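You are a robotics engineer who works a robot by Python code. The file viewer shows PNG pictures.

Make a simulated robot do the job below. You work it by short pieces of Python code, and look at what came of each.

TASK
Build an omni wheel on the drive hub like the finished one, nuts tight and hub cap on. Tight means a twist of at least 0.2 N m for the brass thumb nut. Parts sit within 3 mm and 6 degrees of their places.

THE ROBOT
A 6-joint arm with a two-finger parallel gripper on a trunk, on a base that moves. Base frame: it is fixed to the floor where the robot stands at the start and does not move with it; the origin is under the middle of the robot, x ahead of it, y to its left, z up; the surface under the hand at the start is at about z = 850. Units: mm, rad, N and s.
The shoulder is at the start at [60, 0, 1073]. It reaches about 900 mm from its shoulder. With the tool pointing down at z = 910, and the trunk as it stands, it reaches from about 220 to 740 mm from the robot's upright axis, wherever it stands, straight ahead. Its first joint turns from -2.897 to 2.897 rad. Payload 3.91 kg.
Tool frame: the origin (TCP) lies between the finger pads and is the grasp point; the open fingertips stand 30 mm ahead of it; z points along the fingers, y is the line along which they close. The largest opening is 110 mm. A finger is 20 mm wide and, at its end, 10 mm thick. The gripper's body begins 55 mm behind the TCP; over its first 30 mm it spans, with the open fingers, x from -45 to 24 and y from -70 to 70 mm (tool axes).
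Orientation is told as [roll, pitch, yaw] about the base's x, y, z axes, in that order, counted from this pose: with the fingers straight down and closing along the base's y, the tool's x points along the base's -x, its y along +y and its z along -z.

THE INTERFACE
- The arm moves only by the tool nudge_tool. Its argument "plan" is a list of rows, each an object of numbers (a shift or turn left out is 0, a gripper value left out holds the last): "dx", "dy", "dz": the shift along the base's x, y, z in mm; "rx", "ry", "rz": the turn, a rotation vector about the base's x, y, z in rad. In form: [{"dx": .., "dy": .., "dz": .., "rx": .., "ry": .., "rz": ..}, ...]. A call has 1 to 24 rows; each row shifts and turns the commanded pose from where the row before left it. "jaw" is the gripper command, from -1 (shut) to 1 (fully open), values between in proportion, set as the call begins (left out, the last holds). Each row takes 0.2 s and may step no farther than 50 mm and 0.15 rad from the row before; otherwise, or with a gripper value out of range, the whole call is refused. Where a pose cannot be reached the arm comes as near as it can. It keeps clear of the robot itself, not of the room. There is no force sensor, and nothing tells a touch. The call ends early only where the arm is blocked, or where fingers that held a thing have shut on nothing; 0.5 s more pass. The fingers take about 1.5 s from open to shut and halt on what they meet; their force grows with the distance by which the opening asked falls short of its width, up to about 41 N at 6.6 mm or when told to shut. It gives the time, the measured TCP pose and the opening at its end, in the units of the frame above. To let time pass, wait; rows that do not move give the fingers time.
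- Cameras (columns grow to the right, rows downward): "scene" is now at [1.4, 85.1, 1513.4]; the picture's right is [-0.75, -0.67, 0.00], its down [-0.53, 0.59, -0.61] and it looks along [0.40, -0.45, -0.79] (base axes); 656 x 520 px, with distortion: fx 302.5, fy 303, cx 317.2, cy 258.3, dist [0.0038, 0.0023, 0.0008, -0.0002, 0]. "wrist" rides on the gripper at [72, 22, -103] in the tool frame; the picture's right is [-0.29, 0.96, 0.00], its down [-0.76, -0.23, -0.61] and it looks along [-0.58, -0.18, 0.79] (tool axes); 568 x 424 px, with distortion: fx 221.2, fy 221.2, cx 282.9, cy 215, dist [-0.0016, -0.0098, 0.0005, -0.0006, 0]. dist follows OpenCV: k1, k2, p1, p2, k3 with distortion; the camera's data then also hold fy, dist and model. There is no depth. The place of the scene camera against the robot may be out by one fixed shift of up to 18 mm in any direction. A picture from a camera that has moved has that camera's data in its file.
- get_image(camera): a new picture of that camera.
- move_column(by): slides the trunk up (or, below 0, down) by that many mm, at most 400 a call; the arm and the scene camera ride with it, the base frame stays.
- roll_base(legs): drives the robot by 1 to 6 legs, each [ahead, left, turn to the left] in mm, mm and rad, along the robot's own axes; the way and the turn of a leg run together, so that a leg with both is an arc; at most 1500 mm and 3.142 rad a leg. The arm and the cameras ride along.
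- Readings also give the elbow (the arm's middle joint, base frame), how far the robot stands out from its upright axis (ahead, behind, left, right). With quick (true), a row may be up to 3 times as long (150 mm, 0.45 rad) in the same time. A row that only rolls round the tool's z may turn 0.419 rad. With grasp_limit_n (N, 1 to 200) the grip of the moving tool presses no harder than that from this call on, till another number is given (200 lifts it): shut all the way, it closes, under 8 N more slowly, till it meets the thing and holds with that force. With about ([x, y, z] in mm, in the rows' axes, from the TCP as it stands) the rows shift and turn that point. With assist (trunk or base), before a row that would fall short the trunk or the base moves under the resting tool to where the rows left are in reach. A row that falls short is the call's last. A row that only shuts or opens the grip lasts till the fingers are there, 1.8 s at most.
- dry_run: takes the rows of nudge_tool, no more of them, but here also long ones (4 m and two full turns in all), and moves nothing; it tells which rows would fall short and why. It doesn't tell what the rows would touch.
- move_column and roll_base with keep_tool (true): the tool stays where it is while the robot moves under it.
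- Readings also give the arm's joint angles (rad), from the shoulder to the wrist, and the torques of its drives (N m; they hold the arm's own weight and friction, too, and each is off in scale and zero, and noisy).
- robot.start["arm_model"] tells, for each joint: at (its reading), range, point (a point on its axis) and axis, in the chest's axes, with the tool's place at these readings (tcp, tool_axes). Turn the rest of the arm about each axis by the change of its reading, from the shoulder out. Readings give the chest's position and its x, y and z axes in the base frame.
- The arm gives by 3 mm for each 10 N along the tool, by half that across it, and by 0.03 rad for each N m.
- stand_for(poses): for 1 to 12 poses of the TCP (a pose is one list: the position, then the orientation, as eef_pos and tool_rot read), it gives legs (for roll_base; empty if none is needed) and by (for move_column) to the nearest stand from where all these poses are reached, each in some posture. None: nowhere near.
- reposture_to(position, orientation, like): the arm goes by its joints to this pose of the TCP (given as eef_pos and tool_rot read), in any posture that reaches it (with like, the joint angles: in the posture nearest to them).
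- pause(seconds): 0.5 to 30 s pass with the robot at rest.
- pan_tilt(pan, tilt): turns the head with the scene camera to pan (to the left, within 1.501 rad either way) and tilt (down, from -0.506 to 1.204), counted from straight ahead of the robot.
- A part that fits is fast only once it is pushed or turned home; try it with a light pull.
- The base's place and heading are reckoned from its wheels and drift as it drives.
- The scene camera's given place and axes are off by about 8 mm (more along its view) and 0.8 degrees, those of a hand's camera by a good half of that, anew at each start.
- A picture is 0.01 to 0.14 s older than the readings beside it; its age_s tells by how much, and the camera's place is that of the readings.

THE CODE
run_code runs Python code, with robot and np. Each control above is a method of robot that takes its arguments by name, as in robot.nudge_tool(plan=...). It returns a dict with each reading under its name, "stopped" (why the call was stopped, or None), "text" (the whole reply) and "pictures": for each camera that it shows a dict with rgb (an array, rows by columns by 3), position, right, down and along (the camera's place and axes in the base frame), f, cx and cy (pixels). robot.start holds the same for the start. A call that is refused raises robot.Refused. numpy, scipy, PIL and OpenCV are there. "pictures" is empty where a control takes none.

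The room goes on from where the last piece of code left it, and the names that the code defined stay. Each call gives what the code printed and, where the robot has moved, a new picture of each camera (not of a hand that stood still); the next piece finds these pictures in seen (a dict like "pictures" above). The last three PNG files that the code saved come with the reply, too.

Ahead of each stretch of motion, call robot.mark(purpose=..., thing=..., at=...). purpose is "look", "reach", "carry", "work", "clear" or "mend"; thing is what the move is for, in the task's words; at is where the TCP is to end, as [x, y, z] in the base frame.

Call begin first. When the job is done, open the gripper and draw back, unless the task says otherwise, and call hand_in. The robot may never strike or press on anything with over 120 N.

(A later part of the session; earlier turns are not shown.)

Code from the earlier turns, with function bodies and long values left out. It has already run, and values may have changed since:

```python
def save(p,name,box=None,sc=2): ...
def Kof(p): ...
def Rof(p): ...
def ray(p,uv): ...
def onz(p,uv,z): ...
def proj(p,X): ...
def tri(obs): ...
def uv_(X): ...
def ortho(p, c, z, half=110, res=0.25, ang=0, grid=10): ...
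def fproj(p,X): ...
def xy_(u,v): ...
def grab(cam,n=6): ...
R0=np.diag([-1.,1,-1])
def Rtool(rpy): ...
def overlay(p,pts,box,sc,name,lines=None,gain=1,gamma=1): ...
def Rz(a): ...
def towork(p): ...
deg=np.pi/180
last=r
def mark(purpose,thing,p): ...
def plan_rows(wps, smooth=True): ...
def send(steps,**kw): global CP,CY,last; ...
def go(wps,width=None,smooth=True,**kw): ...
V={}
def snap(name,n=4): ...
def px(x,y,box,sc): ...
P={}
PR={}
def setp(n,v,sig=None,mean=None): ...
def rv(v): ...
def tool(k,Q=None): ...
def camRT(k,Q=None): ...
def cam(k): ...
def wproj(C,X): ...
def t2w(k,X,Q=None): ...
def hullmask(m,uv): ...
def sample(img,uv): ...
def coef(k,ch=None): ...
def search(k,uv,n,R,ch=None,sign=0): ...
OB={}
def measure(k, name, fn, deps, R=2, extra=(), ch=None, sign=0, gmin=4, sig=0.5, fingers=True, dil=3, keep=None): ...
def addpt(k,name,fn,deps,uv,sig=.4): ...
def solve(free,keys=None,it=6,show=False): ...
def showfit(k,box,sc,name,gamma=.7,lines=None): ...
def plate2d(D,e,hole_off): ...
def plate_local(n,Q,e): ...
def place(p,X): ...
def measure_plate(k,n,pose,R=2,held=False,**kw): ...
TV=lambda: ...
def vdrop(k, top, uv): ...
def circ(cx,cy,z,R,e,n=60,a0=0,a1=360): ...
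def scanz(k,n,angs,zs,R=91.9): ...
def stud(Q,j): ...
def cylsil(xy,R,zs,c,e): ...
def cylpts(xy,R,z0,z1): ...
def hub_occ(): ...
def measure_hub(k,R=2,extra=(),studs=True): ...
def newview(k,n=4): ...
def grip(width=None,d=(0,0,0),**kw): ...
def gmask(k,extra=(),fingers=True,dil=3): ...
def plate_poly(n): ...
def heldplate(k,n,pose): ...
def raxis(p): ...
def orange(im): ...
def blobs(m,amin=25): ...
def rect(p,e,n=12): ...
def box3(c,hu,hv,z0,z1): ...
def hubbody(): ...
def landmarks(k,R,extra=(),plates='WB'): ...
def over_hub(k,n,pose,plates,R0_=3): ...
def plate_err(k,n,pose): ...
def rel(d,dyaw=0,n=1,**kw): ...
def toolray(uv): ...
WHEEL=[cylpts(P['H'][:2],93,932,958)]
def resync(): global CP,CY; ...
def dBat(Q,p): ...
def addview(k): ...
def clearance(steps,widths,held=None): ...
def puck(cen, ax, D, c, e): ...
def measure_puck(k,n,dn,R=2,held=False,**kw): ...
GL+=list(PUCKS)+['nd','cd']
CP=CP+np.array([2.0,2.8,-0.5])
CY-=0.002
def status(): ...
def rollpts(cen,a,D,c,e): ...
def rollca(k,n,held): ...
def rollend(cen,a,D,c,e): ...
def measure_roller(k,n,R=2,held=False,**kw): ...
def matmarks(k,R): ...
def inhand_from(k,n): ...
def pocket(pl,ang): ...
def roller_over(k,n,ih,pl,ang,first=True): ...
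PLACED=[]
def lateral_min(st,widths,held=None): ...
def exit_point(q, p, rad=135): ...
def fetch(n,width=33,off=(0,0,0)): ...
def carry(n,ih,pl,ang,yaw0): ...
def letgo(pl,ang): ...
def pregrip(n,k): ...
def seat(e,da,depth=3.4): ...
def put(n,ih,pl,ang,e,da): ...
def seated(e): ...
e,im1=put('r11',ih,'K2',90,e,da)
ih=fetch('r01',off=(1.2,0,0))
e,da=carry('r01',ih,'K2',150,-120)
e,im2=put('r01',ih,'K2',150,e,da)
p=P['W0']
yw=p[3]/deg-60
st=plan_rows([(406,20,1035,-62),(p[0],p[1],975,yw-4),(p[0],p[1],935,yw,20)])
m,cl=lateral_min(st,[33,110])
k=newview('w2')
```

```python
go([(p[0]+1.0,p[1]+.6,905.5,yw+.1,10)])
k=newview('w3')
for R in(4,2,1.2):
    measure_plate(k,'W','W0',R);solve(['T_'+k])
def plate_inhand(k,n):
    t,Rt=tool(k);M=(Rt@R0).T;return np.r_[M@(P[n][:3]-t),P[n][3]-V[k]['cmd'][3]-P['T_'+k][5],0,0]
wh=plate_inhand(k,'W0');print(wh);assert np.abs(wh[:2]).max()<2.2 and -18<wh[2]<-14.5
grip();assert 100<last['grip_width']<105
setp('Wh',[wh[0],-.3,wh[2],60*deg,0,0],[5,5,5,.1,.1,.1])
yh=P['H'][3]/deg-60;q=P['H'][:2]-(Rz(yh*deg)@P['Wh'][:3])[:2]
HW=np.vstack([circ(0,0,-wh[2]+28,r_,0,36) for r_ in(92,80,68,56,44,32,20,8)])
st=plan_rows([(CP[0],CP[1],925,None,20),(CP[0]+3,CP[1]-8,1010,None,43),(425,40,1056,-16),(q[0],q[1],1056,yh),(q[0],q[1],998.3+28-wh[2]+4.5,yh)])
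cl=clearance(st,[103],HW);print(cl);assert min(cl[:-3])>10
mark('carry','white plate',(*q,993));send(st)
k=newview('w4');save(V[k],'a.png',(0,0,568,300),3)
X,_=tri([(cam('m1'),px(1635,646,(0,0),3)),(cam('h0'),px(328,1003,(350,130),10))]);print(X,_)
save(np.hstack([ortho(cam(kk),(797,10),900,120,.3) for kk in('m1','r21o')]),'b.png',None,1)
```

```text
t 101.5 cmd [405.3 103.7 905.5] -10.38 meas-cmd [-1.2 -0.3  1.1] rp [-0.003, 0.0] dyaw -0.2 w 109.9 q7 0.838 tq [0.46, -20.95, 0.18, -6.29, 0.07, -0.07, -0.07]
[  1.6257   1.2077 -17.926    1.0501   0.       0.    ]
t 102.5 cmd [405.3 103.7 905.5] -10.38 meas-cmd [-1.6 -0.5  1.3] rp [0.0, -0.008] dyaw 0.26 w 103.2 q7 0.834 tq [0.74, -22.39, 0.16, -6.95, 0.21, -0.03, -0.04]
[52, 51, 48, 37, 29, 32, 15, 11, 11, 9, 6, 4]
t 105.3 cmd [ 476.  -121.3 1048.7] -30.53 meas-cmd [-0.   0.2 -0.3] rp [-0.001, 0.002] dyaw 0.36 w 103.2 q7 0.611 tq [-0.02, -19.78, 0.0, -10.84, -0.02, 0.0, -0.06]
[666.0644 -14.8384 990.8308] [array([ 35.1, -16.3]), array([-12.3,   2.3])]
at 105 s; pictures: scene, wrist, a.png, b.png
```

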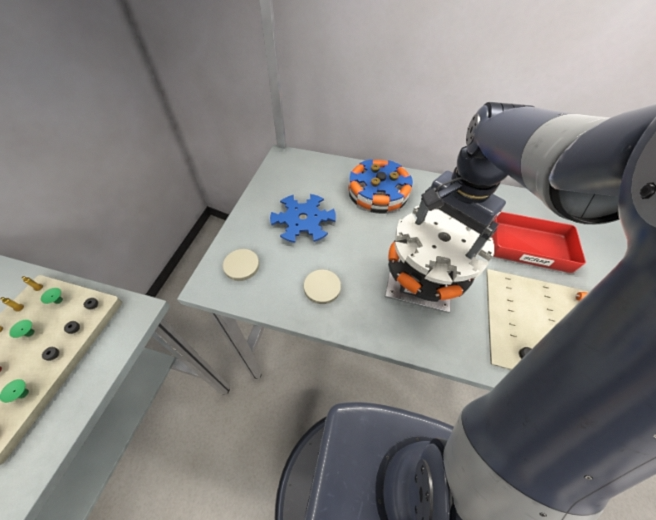

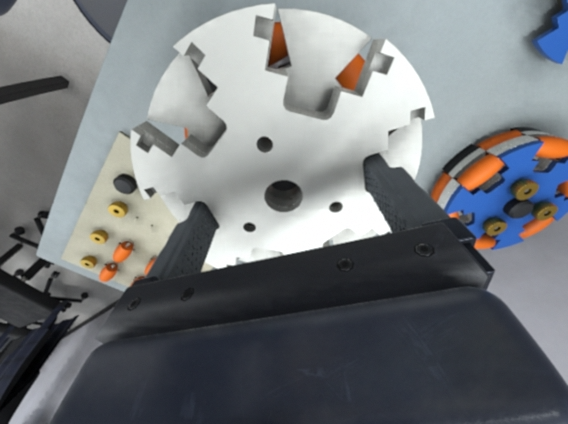

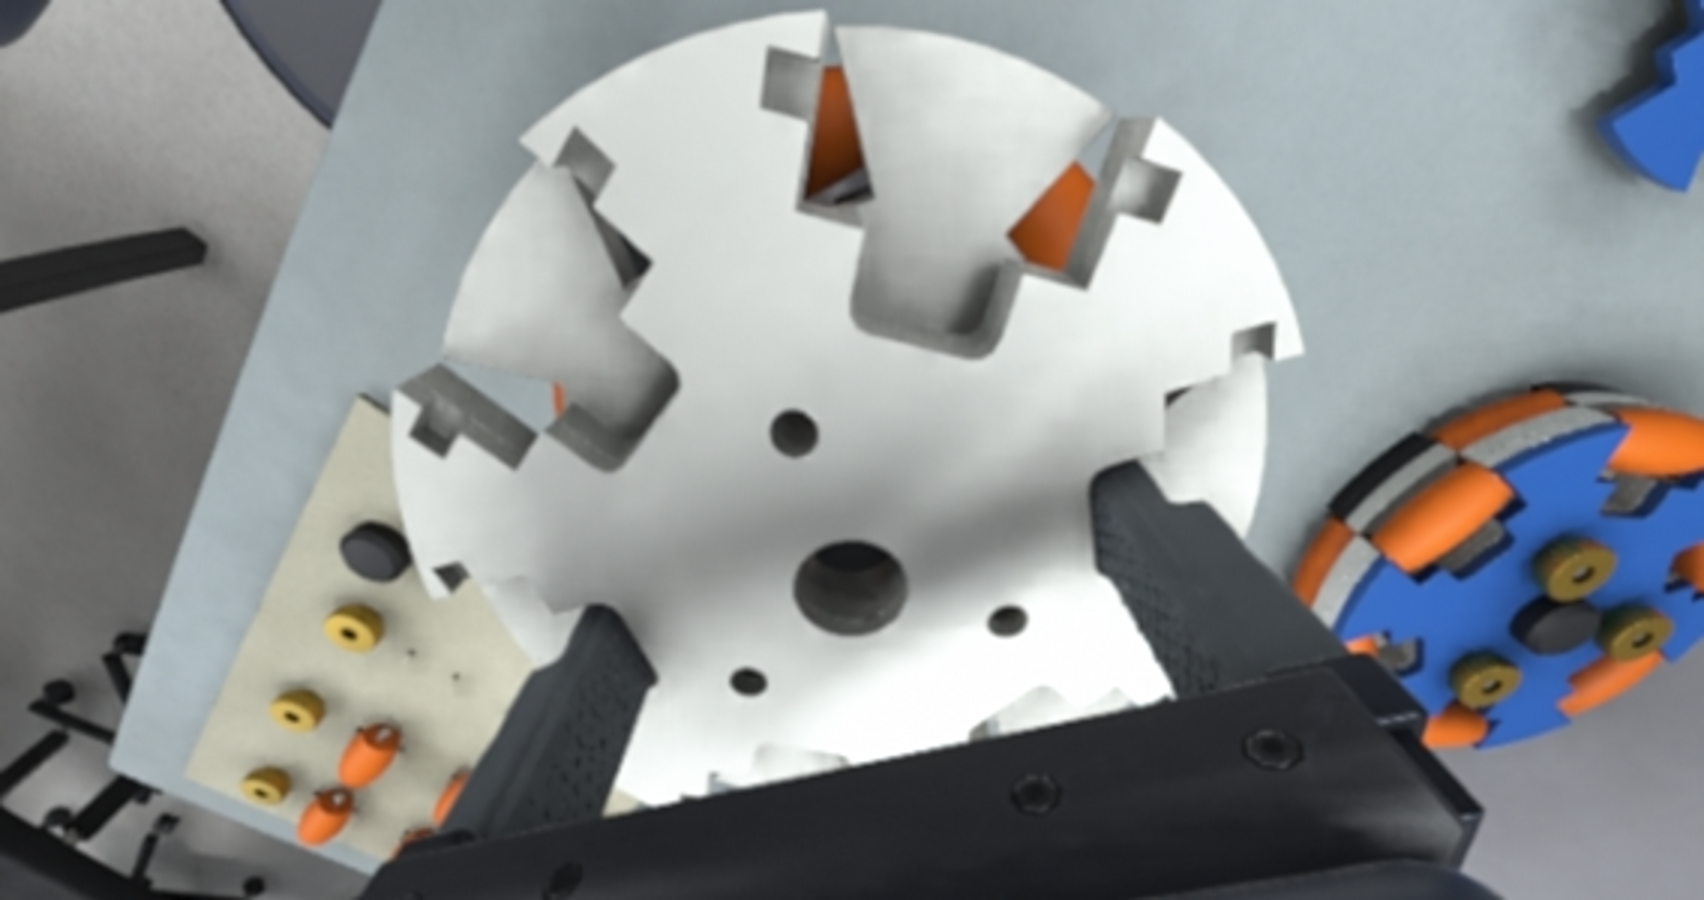

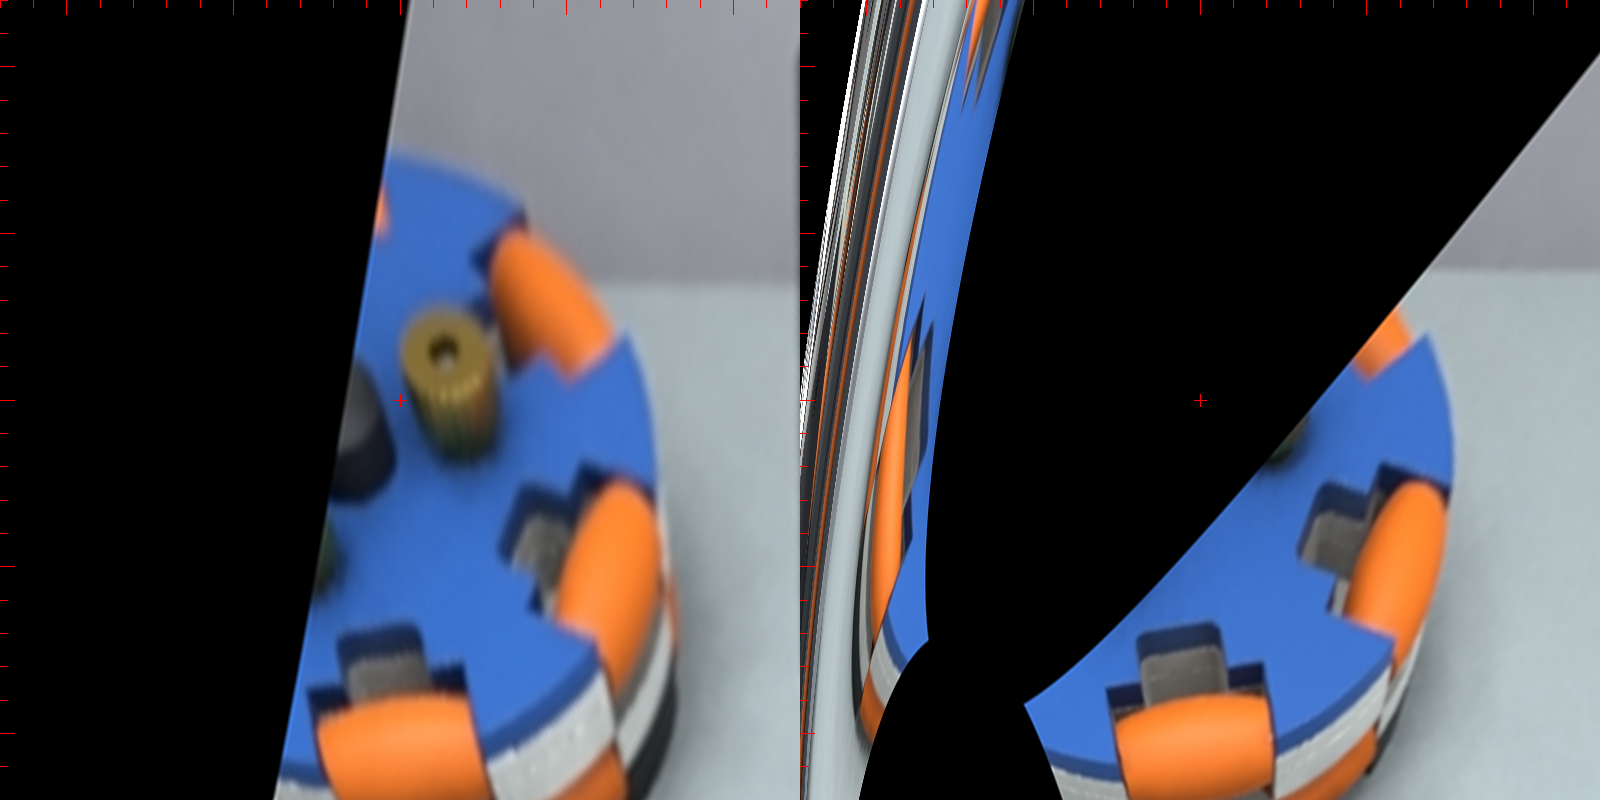

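```python
setp('F',[769,25,900,38*deg,0,0],[9,9,3,.1,.001,.001])
def rollboxes(pl,dz,off):
    return [np.array(box3((0,0),12,23,dz-3,dz+12))@Rz(a).T+P[pl][:3]+80*np.array([np.cos(a),np.sin(a),0]) for a in P[pl][3]+(off+60*np.arange(6))*deg]
def measure_F(k,R): measure_plate(k,'B','F',R,extra=rollboxes('F',-9,30)+[cylpts(P['F'][:2],48,900,917)]+hub_occ()+WHEEL,keep=lambda X,kd:(kd==0)|(kd==2),dil=1)
def measure_hubtop(k,R,extra=()):
    oc=hub_occ();extra=list(extra)
    for j in range(3):
        measure(k,'th%d'%j,lambda Q,c,e,j=j:cylsil(stud(Q,j),Q['hd2'][0],Q['H'][2]+np.linspace(53,63,5),c,e),['H','hd2','dim'],R,extra=[o for i,o in enumerate(oc) if i!=j]+extra,dil=1)
    measure(k,'sh',lambda Q,c,e:cylsil(Q['H'][:2],Q['hd'][1],Q['H'][2]+np.linspace(22,48,8),c,e),['H','hd'],R,extra=oc[:3]+extra,dil=1)
setp('hd2',[3.6],1)
for R in(5,3,2,1.2):
    for k in('m1','r21o'): measure_F(k,R)
    solve(['F'])
print(P['F'])
setp('K3',P['K2'],[5,5,.3,.1,.002,.002])
for R in(4,2,1.2):
    measure_plate('w1','W','W0',R);measure_plate('w1','K','K3',R,extra=hub_occ()+PLACED);solve(['T_w1','K3'])
HV=['a3','r10o','r20o','r21o','r11o','r01o','w1','m1','k7']
for kk in P:
    if kk.startswith('pl_'): PR[kk]=(PR[kk][0],np.array([3,3,.3,.05,.002,.002]))
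def ALL(): return list(dict.fromkeys(GL+TV()+[kk for kk in P if kk.startswith('pl_') or (kk[0]=='r' and kk.endswith('h'))]))
GL+=['F','K3','hd2','Wh']
for R in(3,1.5):
    for k in HV: measure_hubtop(k,R)
    for k in('r01o','r20o','r11o'): measure_plate(k,'W','W0',R,extra=WHEEL)
    matmarks('r10o',R);measure_F('r21o',R)
    solve(['T_'+k for k in HV]+['pl_'+k for k in HV[:6]]+['K3','hd2','F'],it=4)
def over_hub(k,n,pose,plates,R0_=3):
    for R in(R0_,2,1.2):
        measure_plate(k,n,pose,R,held=True,fingers=1,keep=lambda X,kd:(kd!=1) if n=='B' else kd>=0);solve([pose],keys=[(k,pose)])
    heldplate(k,n,pose)
    for R in(3,2,1.2):
        matmarks(k,R);measure_F(k,R)
        for m in plates: measure_plate(k,m,m+'0',R,keep=lambda X,kd:(kd!=1)&(kd!=4))
        solve(['T_'+k],show=['T_'+k] if R==1.2 else False)
    print(pose,P[pose]);return plate_err(k,n,pose)
over_hub('w4','W','Wh','B',4)
solve(ALL(),it=4,show=['he','fw','H','hd','hd2','dB','F','T_w4','Wh','dim']);plate_err('w4','W','Wh')
showfit('w4',(0,0,568,300),3,'a.png');showfit('r10o',(0,0,568,300),3,'b.png')
```

```text
[775.3524  24.6465 896.5347   0.6752  -0.       0.    ]
T_w4 -reading [ 0.5206  1.1428  1.0996 -0.0002 -0.0001 -0.0015] -cmd [-1.39  0.31  1.73] [-0.0005  0.0018  0.0043]
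Wh [  1.4762  -0.3536 -18.1553   1.0446   0.0026   0.0068]
plate bottom - hub [-1.7588  0.4801 71.5505] angle 0.09 lean/100 [ 0.6432 -0.5212]
he [ 1.769   1.4111  0.2387 -0.0063  0.0031 -0.0045] +- [0.186  0.1477 0.2177 0.0004 0.0005 0.0007]
fw [ 9.1369 30.0998] +- [0.1749 0.2941]
dim [91.7573 50.8149 13.1842 65.3186 24.1712 79.9659  3.5116 31.1257 12.416  35.9997  4.4089] +- [0.0742 0.0477 0.0256 0.0566 0.0303 0.0641 0.0263 0.0399 0.0324 0.0351 0.0275]
H [ 476.6363 -122.3536  932.6013    0.5164    0.        0.    ] +- [0.2515 0.2314 0.2549 0.0012 0.001  0.001 ]
hd [ 48.2077  11.7139  51.6427   3.3442  65.4931  60.      75.     -78.    ] +- [0.0832 0.032  0.3018 0.0522 0.2618 4.     4.     5.    ]
dB [ 0.5982  0.7247 -0.3426 -0.    ] +- [0.2847 0.2803 0.179  0.0006]
F [773.5129  24.4217 896.8405   0.6804  -0.       0.    ] +- [1.2274 0.5092 1.0147 0.0076 0.001  0.001 ]
hd2 [3.9572] +- [0.0244]
Wh [  0.8843  -0.2703 -18.1251   1.0443   0.0022   0.0067] +- [0.1776 0.1395 0.2146 0.0011 0.0016 0.0022]
T_w4 -reading [ 0.3034  0.5346  0.9148 -0.0004 -0.0001 -0.0008] -cmd [-1.61 -0.3   1.55] [-0.0006  0.0019  0.0049]
plate bottom - hub [-1.8839  0.2243 71.5466] angle -0.01 lean/100 [ 0.6608 -0.4636]
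at 105 s; pictures: a.png, b.png
```

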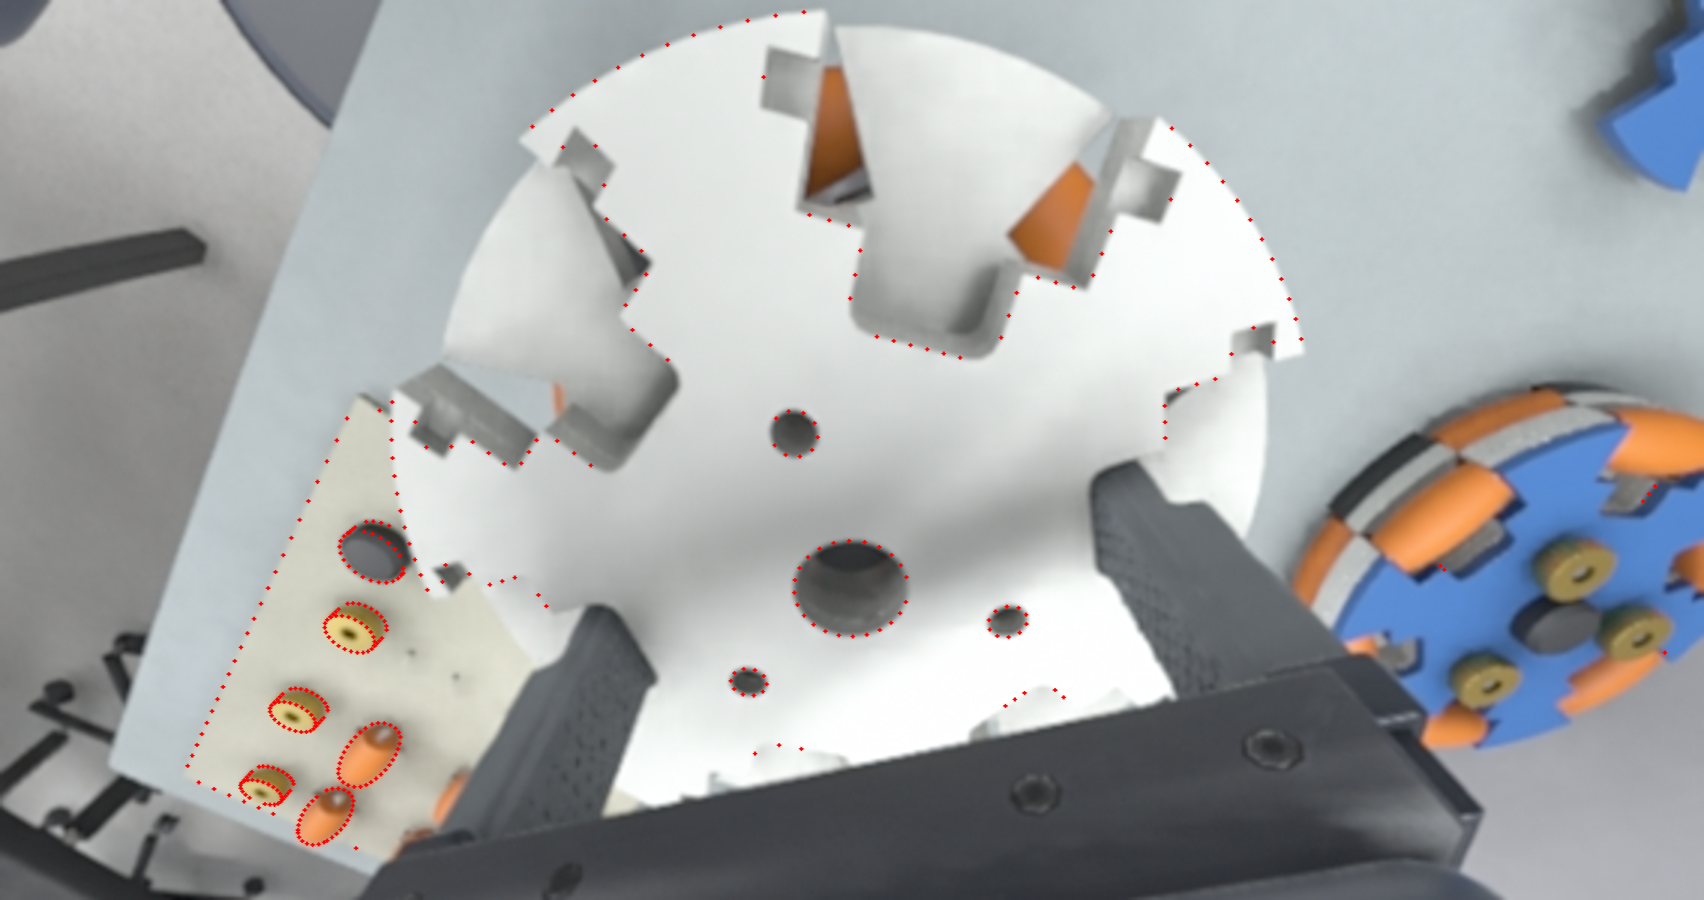

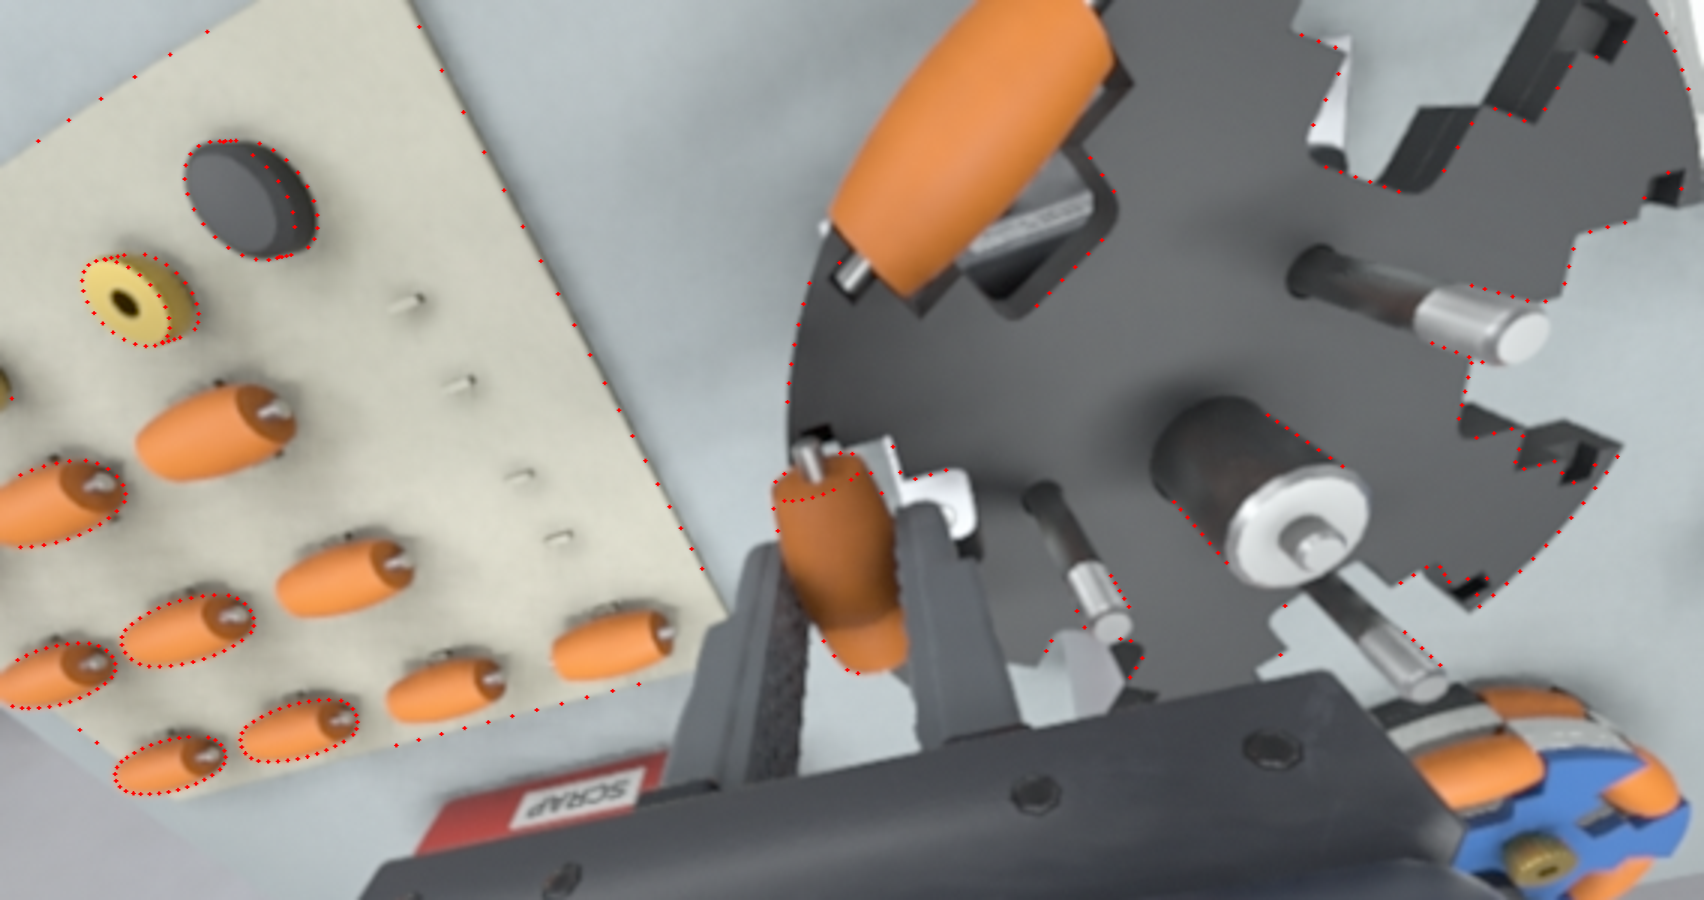

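```python
def measure_blue(k,pose,R=2,extra=()):
    X,kd=plate_local('B',P,0);T=plate_local('B',P,1e-3)[0]-X;T/=np.linalg.norm(T,axis=1)[:,None]
    N=np.c_[T[:,1],-T[:,0],0*T[:,0]];Xw=place(P[pose],X);Nw=place(P[pose],X+N)-Xw;c=camRT(k)[0]
    f=((c-Xw)*Nw).sum(1)>0;sc=(np.linalg.norm(c-Xw,axis=1)/221)[:,None]
    keep=(kd==2)|((kd==0)&(~f|(pose!='F')))
    measure(k,pose,lambda Q,c,e:place(Q[pose],plate_local('B',Q,e)[0]+N*sc*Q['bb'][0]-np.outer(f,[0,0,1])*Q['bb'][1]),[pose,'dim','bb'],R,keep=keep,extra=extra,dil=1,ch=(.6,.4,-.5))
setp('bb',[0,6],[.2,.3]);GL.append('bb')
setp('F',[769,25,900,38*deg,0,0],[9,9,1,.1,.001,.001])
def measure_F(k,R): measure_blue(k,'F',R,extra=rollboxes('F',-9,30)+[cylpts(P['F'][:2],48,900,915)]+hub_occ()+WHEEL)
for R in(4,3,2,1.2):
    for k in('m1','r21o','r21s','r10o','w4'): measure_F(k,R)
    solve(['F'])
for R in(2,1.2):
    for k in('h1','k3','k5','k7','k2','w4'): measure_blue(k,'B0',R)
    solve(['B0','bb'])
solve(ALL(),it=4,show=['he','H','dB','F','B0','bb','T_w4','Wh']);e,da=plate_err('w4','W','Wh')
showfit('w4',(400,0,568,280),4,'a.png');showfit('m1',(400,0,568,280),4,'b.png')
```

```text
he [ 1.7733  1.3909  0.267  -0.0064  0.0028 -0.0044] +- [0.1873 0.1451 0.2164 0.0004 0.0005 0.0007]
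B0 [599.4942 211.5362 868.6883   0.8664   0.0003   0.0003] +- [0.4125 0.3891 0.366  0.0013 0.0008 0.0008]
H [ 476.5811 -122.3665  932.5943    0.5167    0.        0.    ] +- [0.2519 0.2302 0.2557 0.0012 0.001  0.001 ]
dB [ 0.5432  0.6545 -0.3041  0.0001] +- [0.2817 0.2792 0.1778 0.0006]
F [771.201   24.4687 900.0705   0.6965  -0.0001  -0.0002] +- [0.6104 0.4568 0.4326 0.0065 0.001  0.001 ]
Wh [  0.8502  -0.3033 -18.1716   1.0444   0.002    0.0069] +- [0.1793 0.1366 0.2141 0.0011 0.0016 0.0022]
bb [-0.0311  6.8919] +- [0.0405 0.1754]
T_w4 -reading [ 0.1621  0.2855  0.6132 -0.0006  0.0003 -0.0003] -cmd [-1.75 -0.55  1.25] [-0.0009  0.0022  0.0054]
plate bottom - hub [-2.0383 -0.0354 71.2055] angle 0.02 lean/100 [ 0.7179 -0.4342]
at 105 s; pictures: a.png, b.png
```

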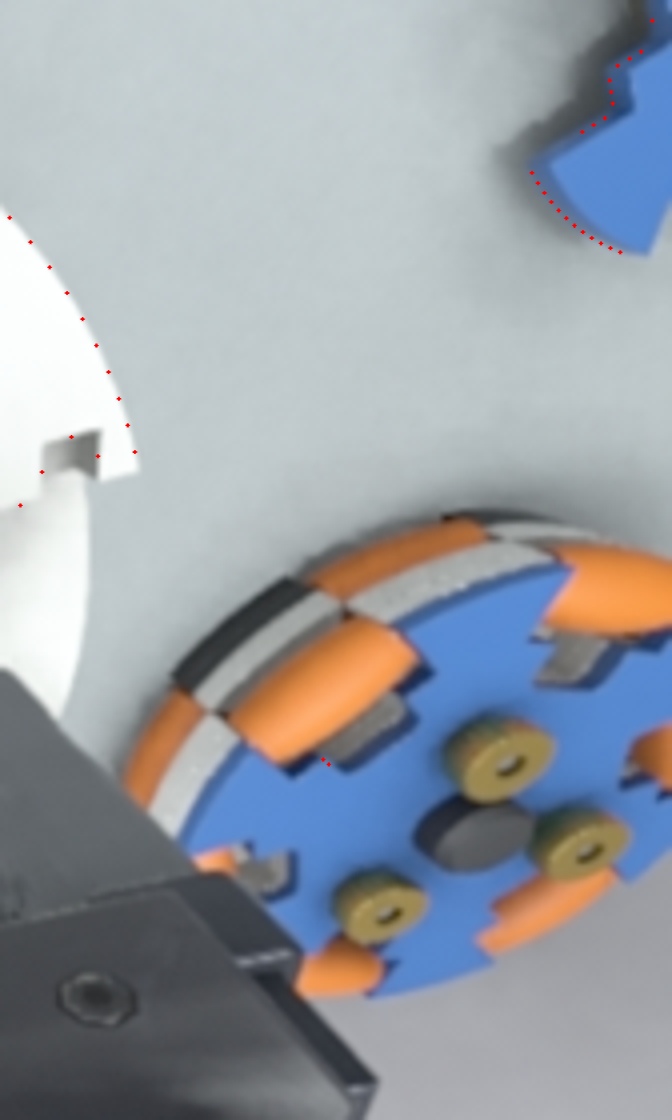

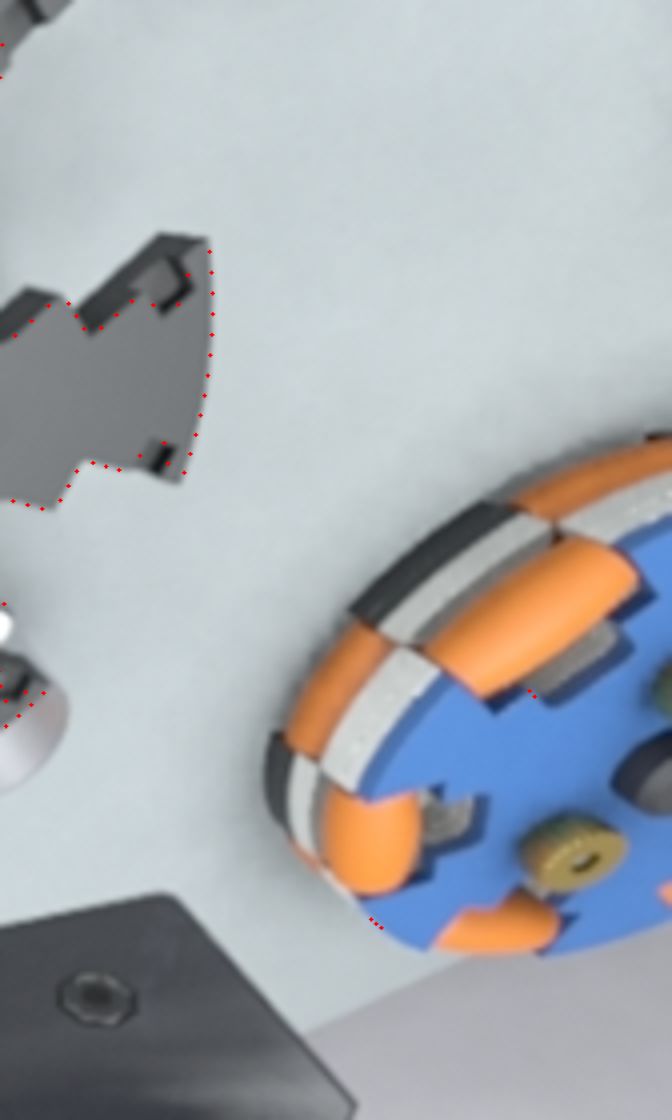

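```python
ims=[]
for k in('m1','w4'):
    C=camRT(k)
    ims.append(overlay(V[k],wproj(C,place(P['F'],plate_local('B',P,0)[0])),(420,90,568,270),5,None,lines=[wproj(C,b) for b in rollboxes('F',-9,30)]))
save(np.hstack(ims),'a.png',None,1)
```

```text
at 105 s; pictures: a.png
```

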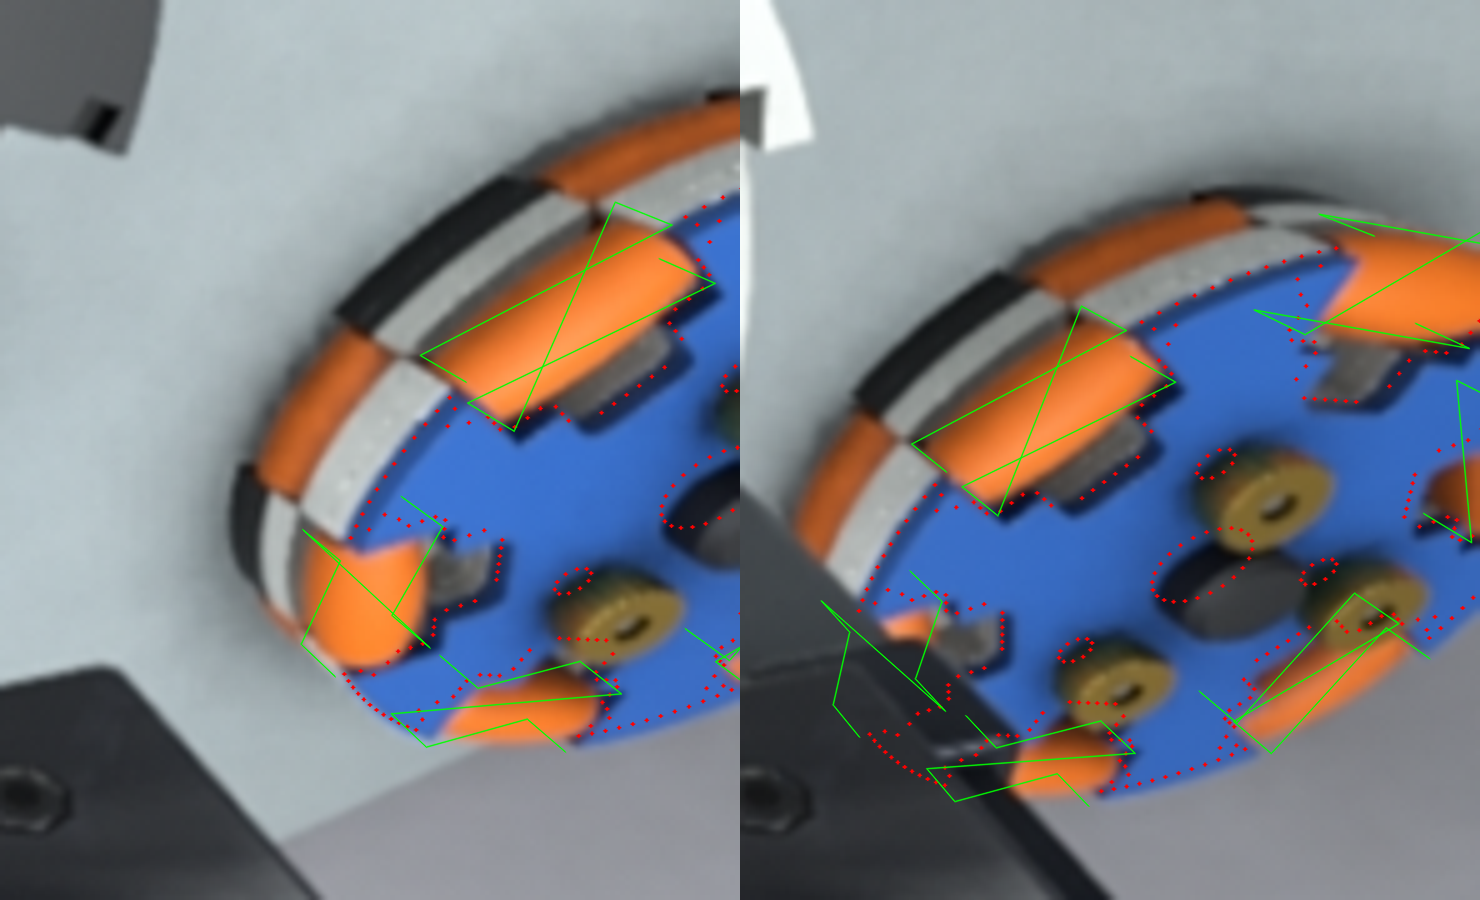

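```python
for k in('m1','r21o','r21s','r10o','w4'): OB.pop((k,'F'),None)
best=[]
for z in(900,903,906):
  for du in(4,9,14):
    setp('F',[770+du,24.5,z,39.5*deg,0,0],[19,19,9,.1,.001,.001])
    for R in(4,2,1.2):
        for k in('m1','r21o','w4'): measure_F(k,R)
        solve(['F'])
    sc=sum((np.abs(OB[(k,'F')]['res'](P))<1).sum() for k in('m1','r21o','w4'));best.append((sc,P['F'].copy()));print(z,du,sc,P['F'])
P['F']=max(best,key=lambda b:b[0])[1]
for R in(2,1.2):
    for k in('m1','r21o','r21s','r10o','w4'): measure_F(k,R)
    solve(['F'])
solve(ALL(),it=4,show=['he','H','dB','F','B0','bb','T_w4','Wh']);e,da=plate_err('w4','W','Wh')
save(np.hstack([showfit(k,(400,0,568,280),4,None) for k in('m1','w4')]),'a.png',None,1)
```

```text
900 4 82 [776.7709  25.4109 900.6482   0.6813   0.0004   0.0001]
900 9 84 [777.0257  25.3497 900.4163   0.6995   0.0004   0.    ]
900 14 47 [788.4694  23.4983 893.1918   0.6457   0.0002  -0.0003]
903 4 83 [776.8539  25.3859 900.5689   0.6908   0.0004   0.0001]
903 9 85 [777.0015  25.34   900.4036   0.7072   0.0005  -0.    ]
903 14 39 [787.8664  24.1399 894.0281   0.6864   0.0004  -0.0001]
906 4 84 [777.0153  25.3506 900.4271   0.6994   0.0004   0.    ]
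906 9 46 [787.9403  23.6833 893.5928   0.6589   0.0003  -0.0004]
906 14 13 [785.3396  27.8089 901.9408   0.7416   0.       0.0001]
he [ 1.7705  1.3742  0.2691 -0.0064  0.0028 -0.0044] +- [0.1867 0.1439 0.2137 0.0004 0.0005 0.0007]
B0 [599.5176 211.5247 868.708    0.8664   0.0003   0.0003] +- [0.4107 0.387  0.3611 0.0013 0.0008 0.0008]
H [ 476.5885 -122.3752  932.5967    0.5166    0.        0.    ] +- [0.2513 0.2296 0.2492 0.0012 0.001  0.001 ]
dB [ 0.553   0.6597 -0.2989  0.0001] +- [0.2802 0.2788 0.1772 0.0006]
F [777.7256  25.1828 899.9286   0.7014   0.0003  -0.0001] +- [0.5086 0.4186 0.3831 0.0043 0.0009 0.0009]
Wh [  0.856   -0.3181 -18.1715   1.0444   0.002    0.0069] +- [0.1788 0.1355 0.2105 0.0011 0.0016 0.0022]
bb [-0.0401  6.9586] +- [0.0398 0.1663]
T_w4 -reading [ 0.1921  0.2996  0.6179 -0.0006  0.0003 -0.0004] -cmd [-1.72 -0.53  1.25] [-0.0009  0.0023  0.0054]
plate bottom - hub [-2.0171 -0.0306 71.208 ] angle 0.01 lean/100 [ 0.7142 -0.4293]
at 105 s; pictures: a.png
```

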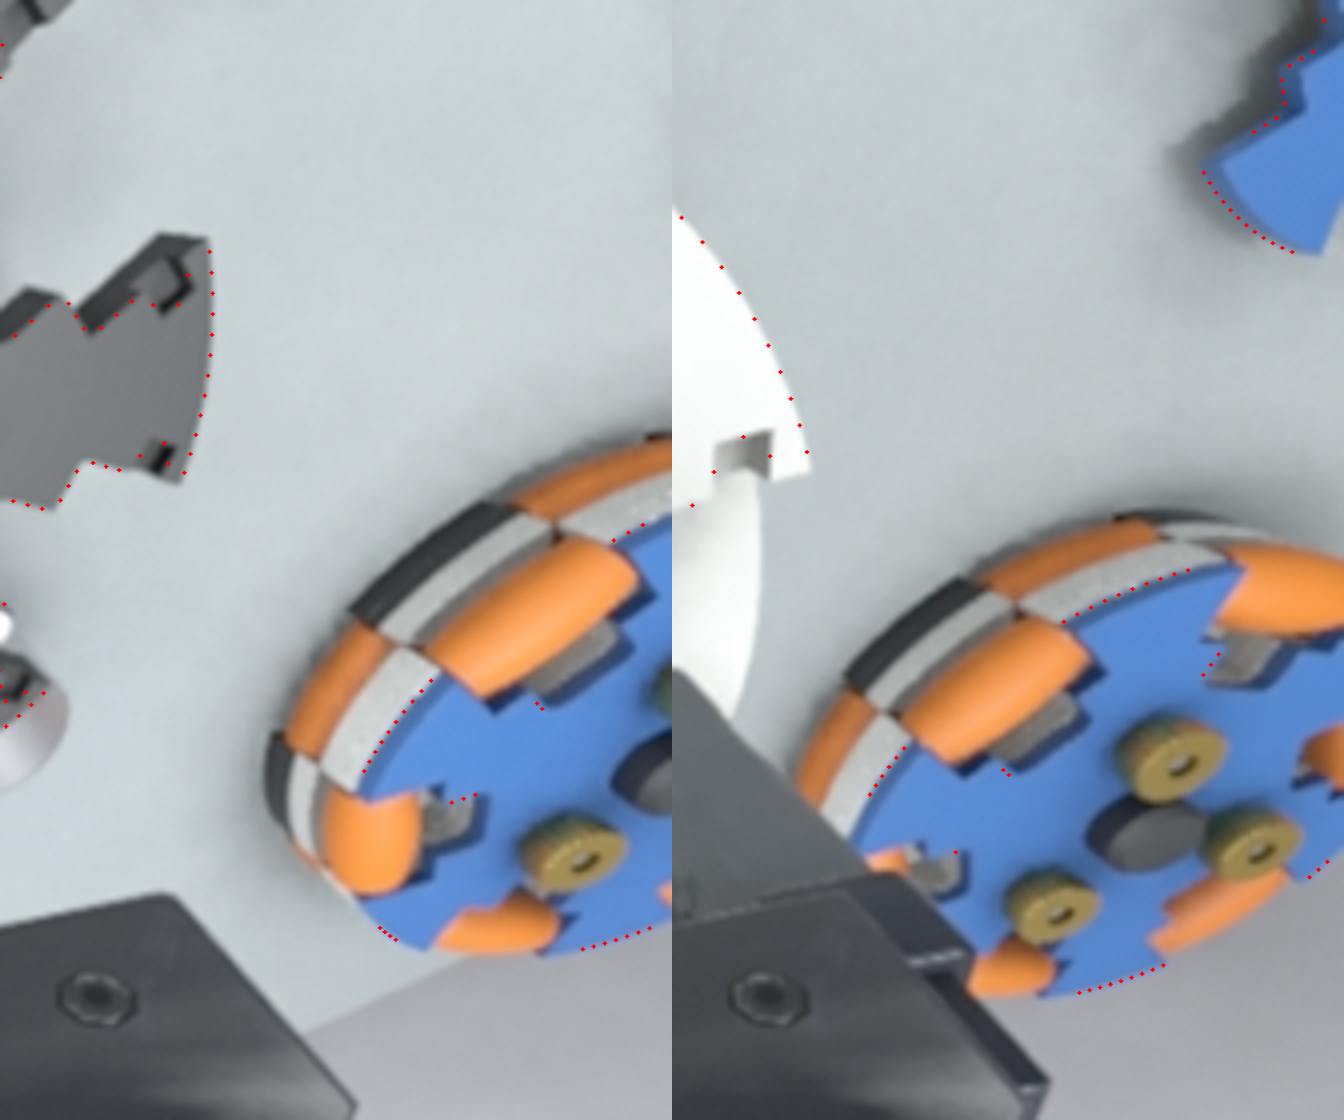

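```python
send(np.array([[1.8,.15,-3.3,0,-.003,-.005]]))
k=newview('w5');e,da=over_hub(k,'W','Wh','')
measure_blue(k,'B0',2);solve(['T_'+k]);e,da=plate_err(k,'W','Wh')
```

```text
t 105.7 cmd [ 477.8 -121.1 1045.4] -30.53 meas-cmd [-1.6 -0.7  1. ] rp [-0.001, -0.008] dyaw -0.27 w 103.2 q7 0.627 tq [0.02, -20.66, 0.08, -10.81, -0.04, -0.09, -0.05]
T_w5 -reading [ 0.6908  0.7738 -0.0044 -0.0016 -0.0003  0.0013] -cmd [-1.71 -0.67  0.99] [-0.0077 -0.0064 -0.0039]
Wh [  0.8586  -0.3231 -18.173    1.0443   0.0022   0.0069]
plate bottom - hub [ 0.189  -0.3329 67.6599] angle -0.52 lean/100 [-0.1562  0.2311]
plate bottom - hub [ 0.0322 -0.2091 67.8437] angle -0.49 lean/100 [-0.1455  0.1971]
at 106 s; pictures: scene, wrist
```

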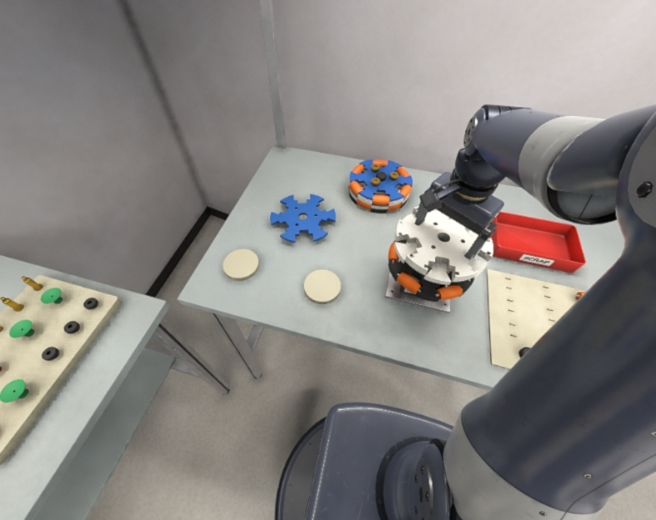

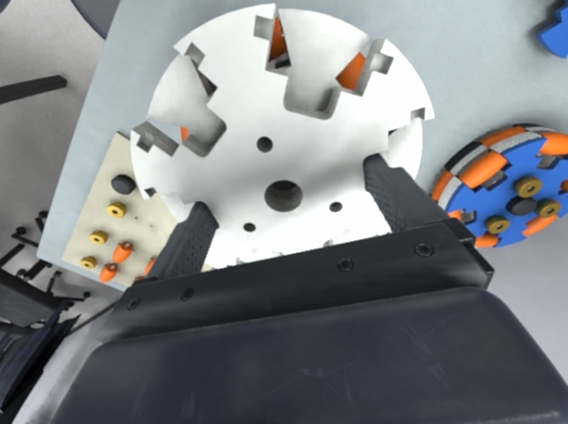

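```python
send(np.array([[0,.15,-1.5,.25*deg],[0,0,-3,0],[0,0,-3,0]]))
k=newview('w6');e,da=over_hub(k,'W','Wh','')
```

```text
t 106.6 cmd [ 477.8 -121.  1037.9] -30.28 meas-cmd [-2.1 -0.4  1.3] rp [-0.004, -0.009] dyaw 0.05 w 103.2 q7 0.62 tq [-0.3, -20.4, 0.24, -10.98, -0.07, -0.02, -0.03]
T_w6 -reading [ 0.6779  0.6806 -0.2792 -0.0005 -0.0005  0.0001] -cmd [-2.07 -0.12  0.75] [-0.0086 -0.0055  0.0008]
Wh [  0.8599  -0.3152 -18.1971   1.0444   0.0021   0.0073]
plate bottom - hub [-0.2119  0.3351 59.8904] angle 0.0 lean/100 [-0.0272  0.315 ]
at 107 s; pictures: scene, wrist
```

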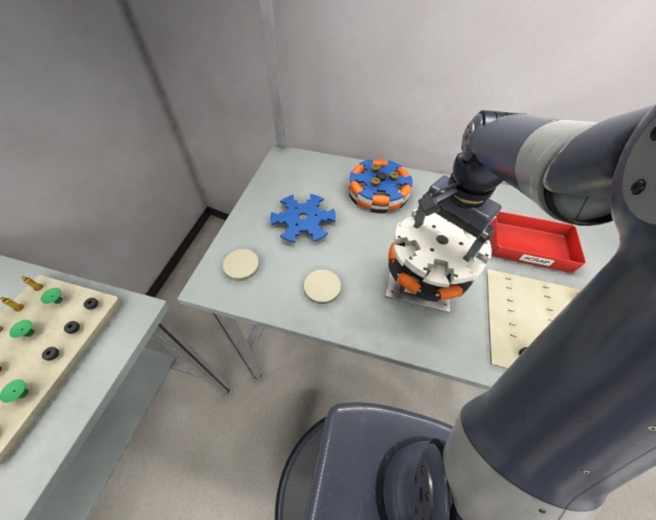

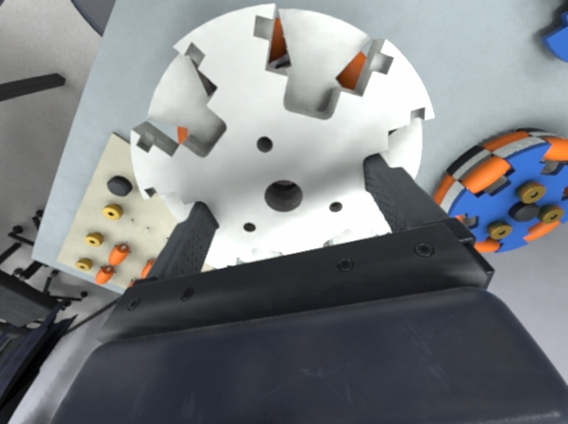

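```python
print(P['K3'][:3]-P['H'][:3],(P['K3'][3]-P['H'][3])/deg)
go([(CP[0]+.2,CP[1]-.3,CP[2]-14,None,5),(CP[0]+.2,CP[1]-.5,CP[2]-33,CY/deg-.3,8),(CP[0]+.2,CP[1]-.5,CP[2]-44.3,CY/deg-.3,4)])
k=newview('w7');e,da=over_hub(k,'W','Wh','')
showfit(k,(0,0,568,300),3,'a.png')
```

```text
[-0.245  -0.7466 16.1322] -0.600971941648668
t 109.1 cmd [ 478.  -121.5  993.6] -30.58 meas-cmd [-1.5 -0.2  5.3] rp [-0.003, -0.018] dyaw -0.17 w 103.2 q7 0.635 tq [2.07, -16.11, 0.06, -7.06, -0.19, -0.23, -0.11]
T_w7 -reading [ 0.452   0.8691 -0.9412 -0.0005  0.0014  0.0009] -cmd [-1.75  0.29  4.91] [-0.0128 -0.0114 -0.0025]
Wh [  0.5771  -0.3175 -18.0517   1.0446   0.0022  -0.0248]
plate bottom - hub [ 1.0973 -0.2611 19.9229] angle -0.45 lean/100 [-3.3746  2.3658]
at 109 s; pictures: scene, wrist, a.png
```

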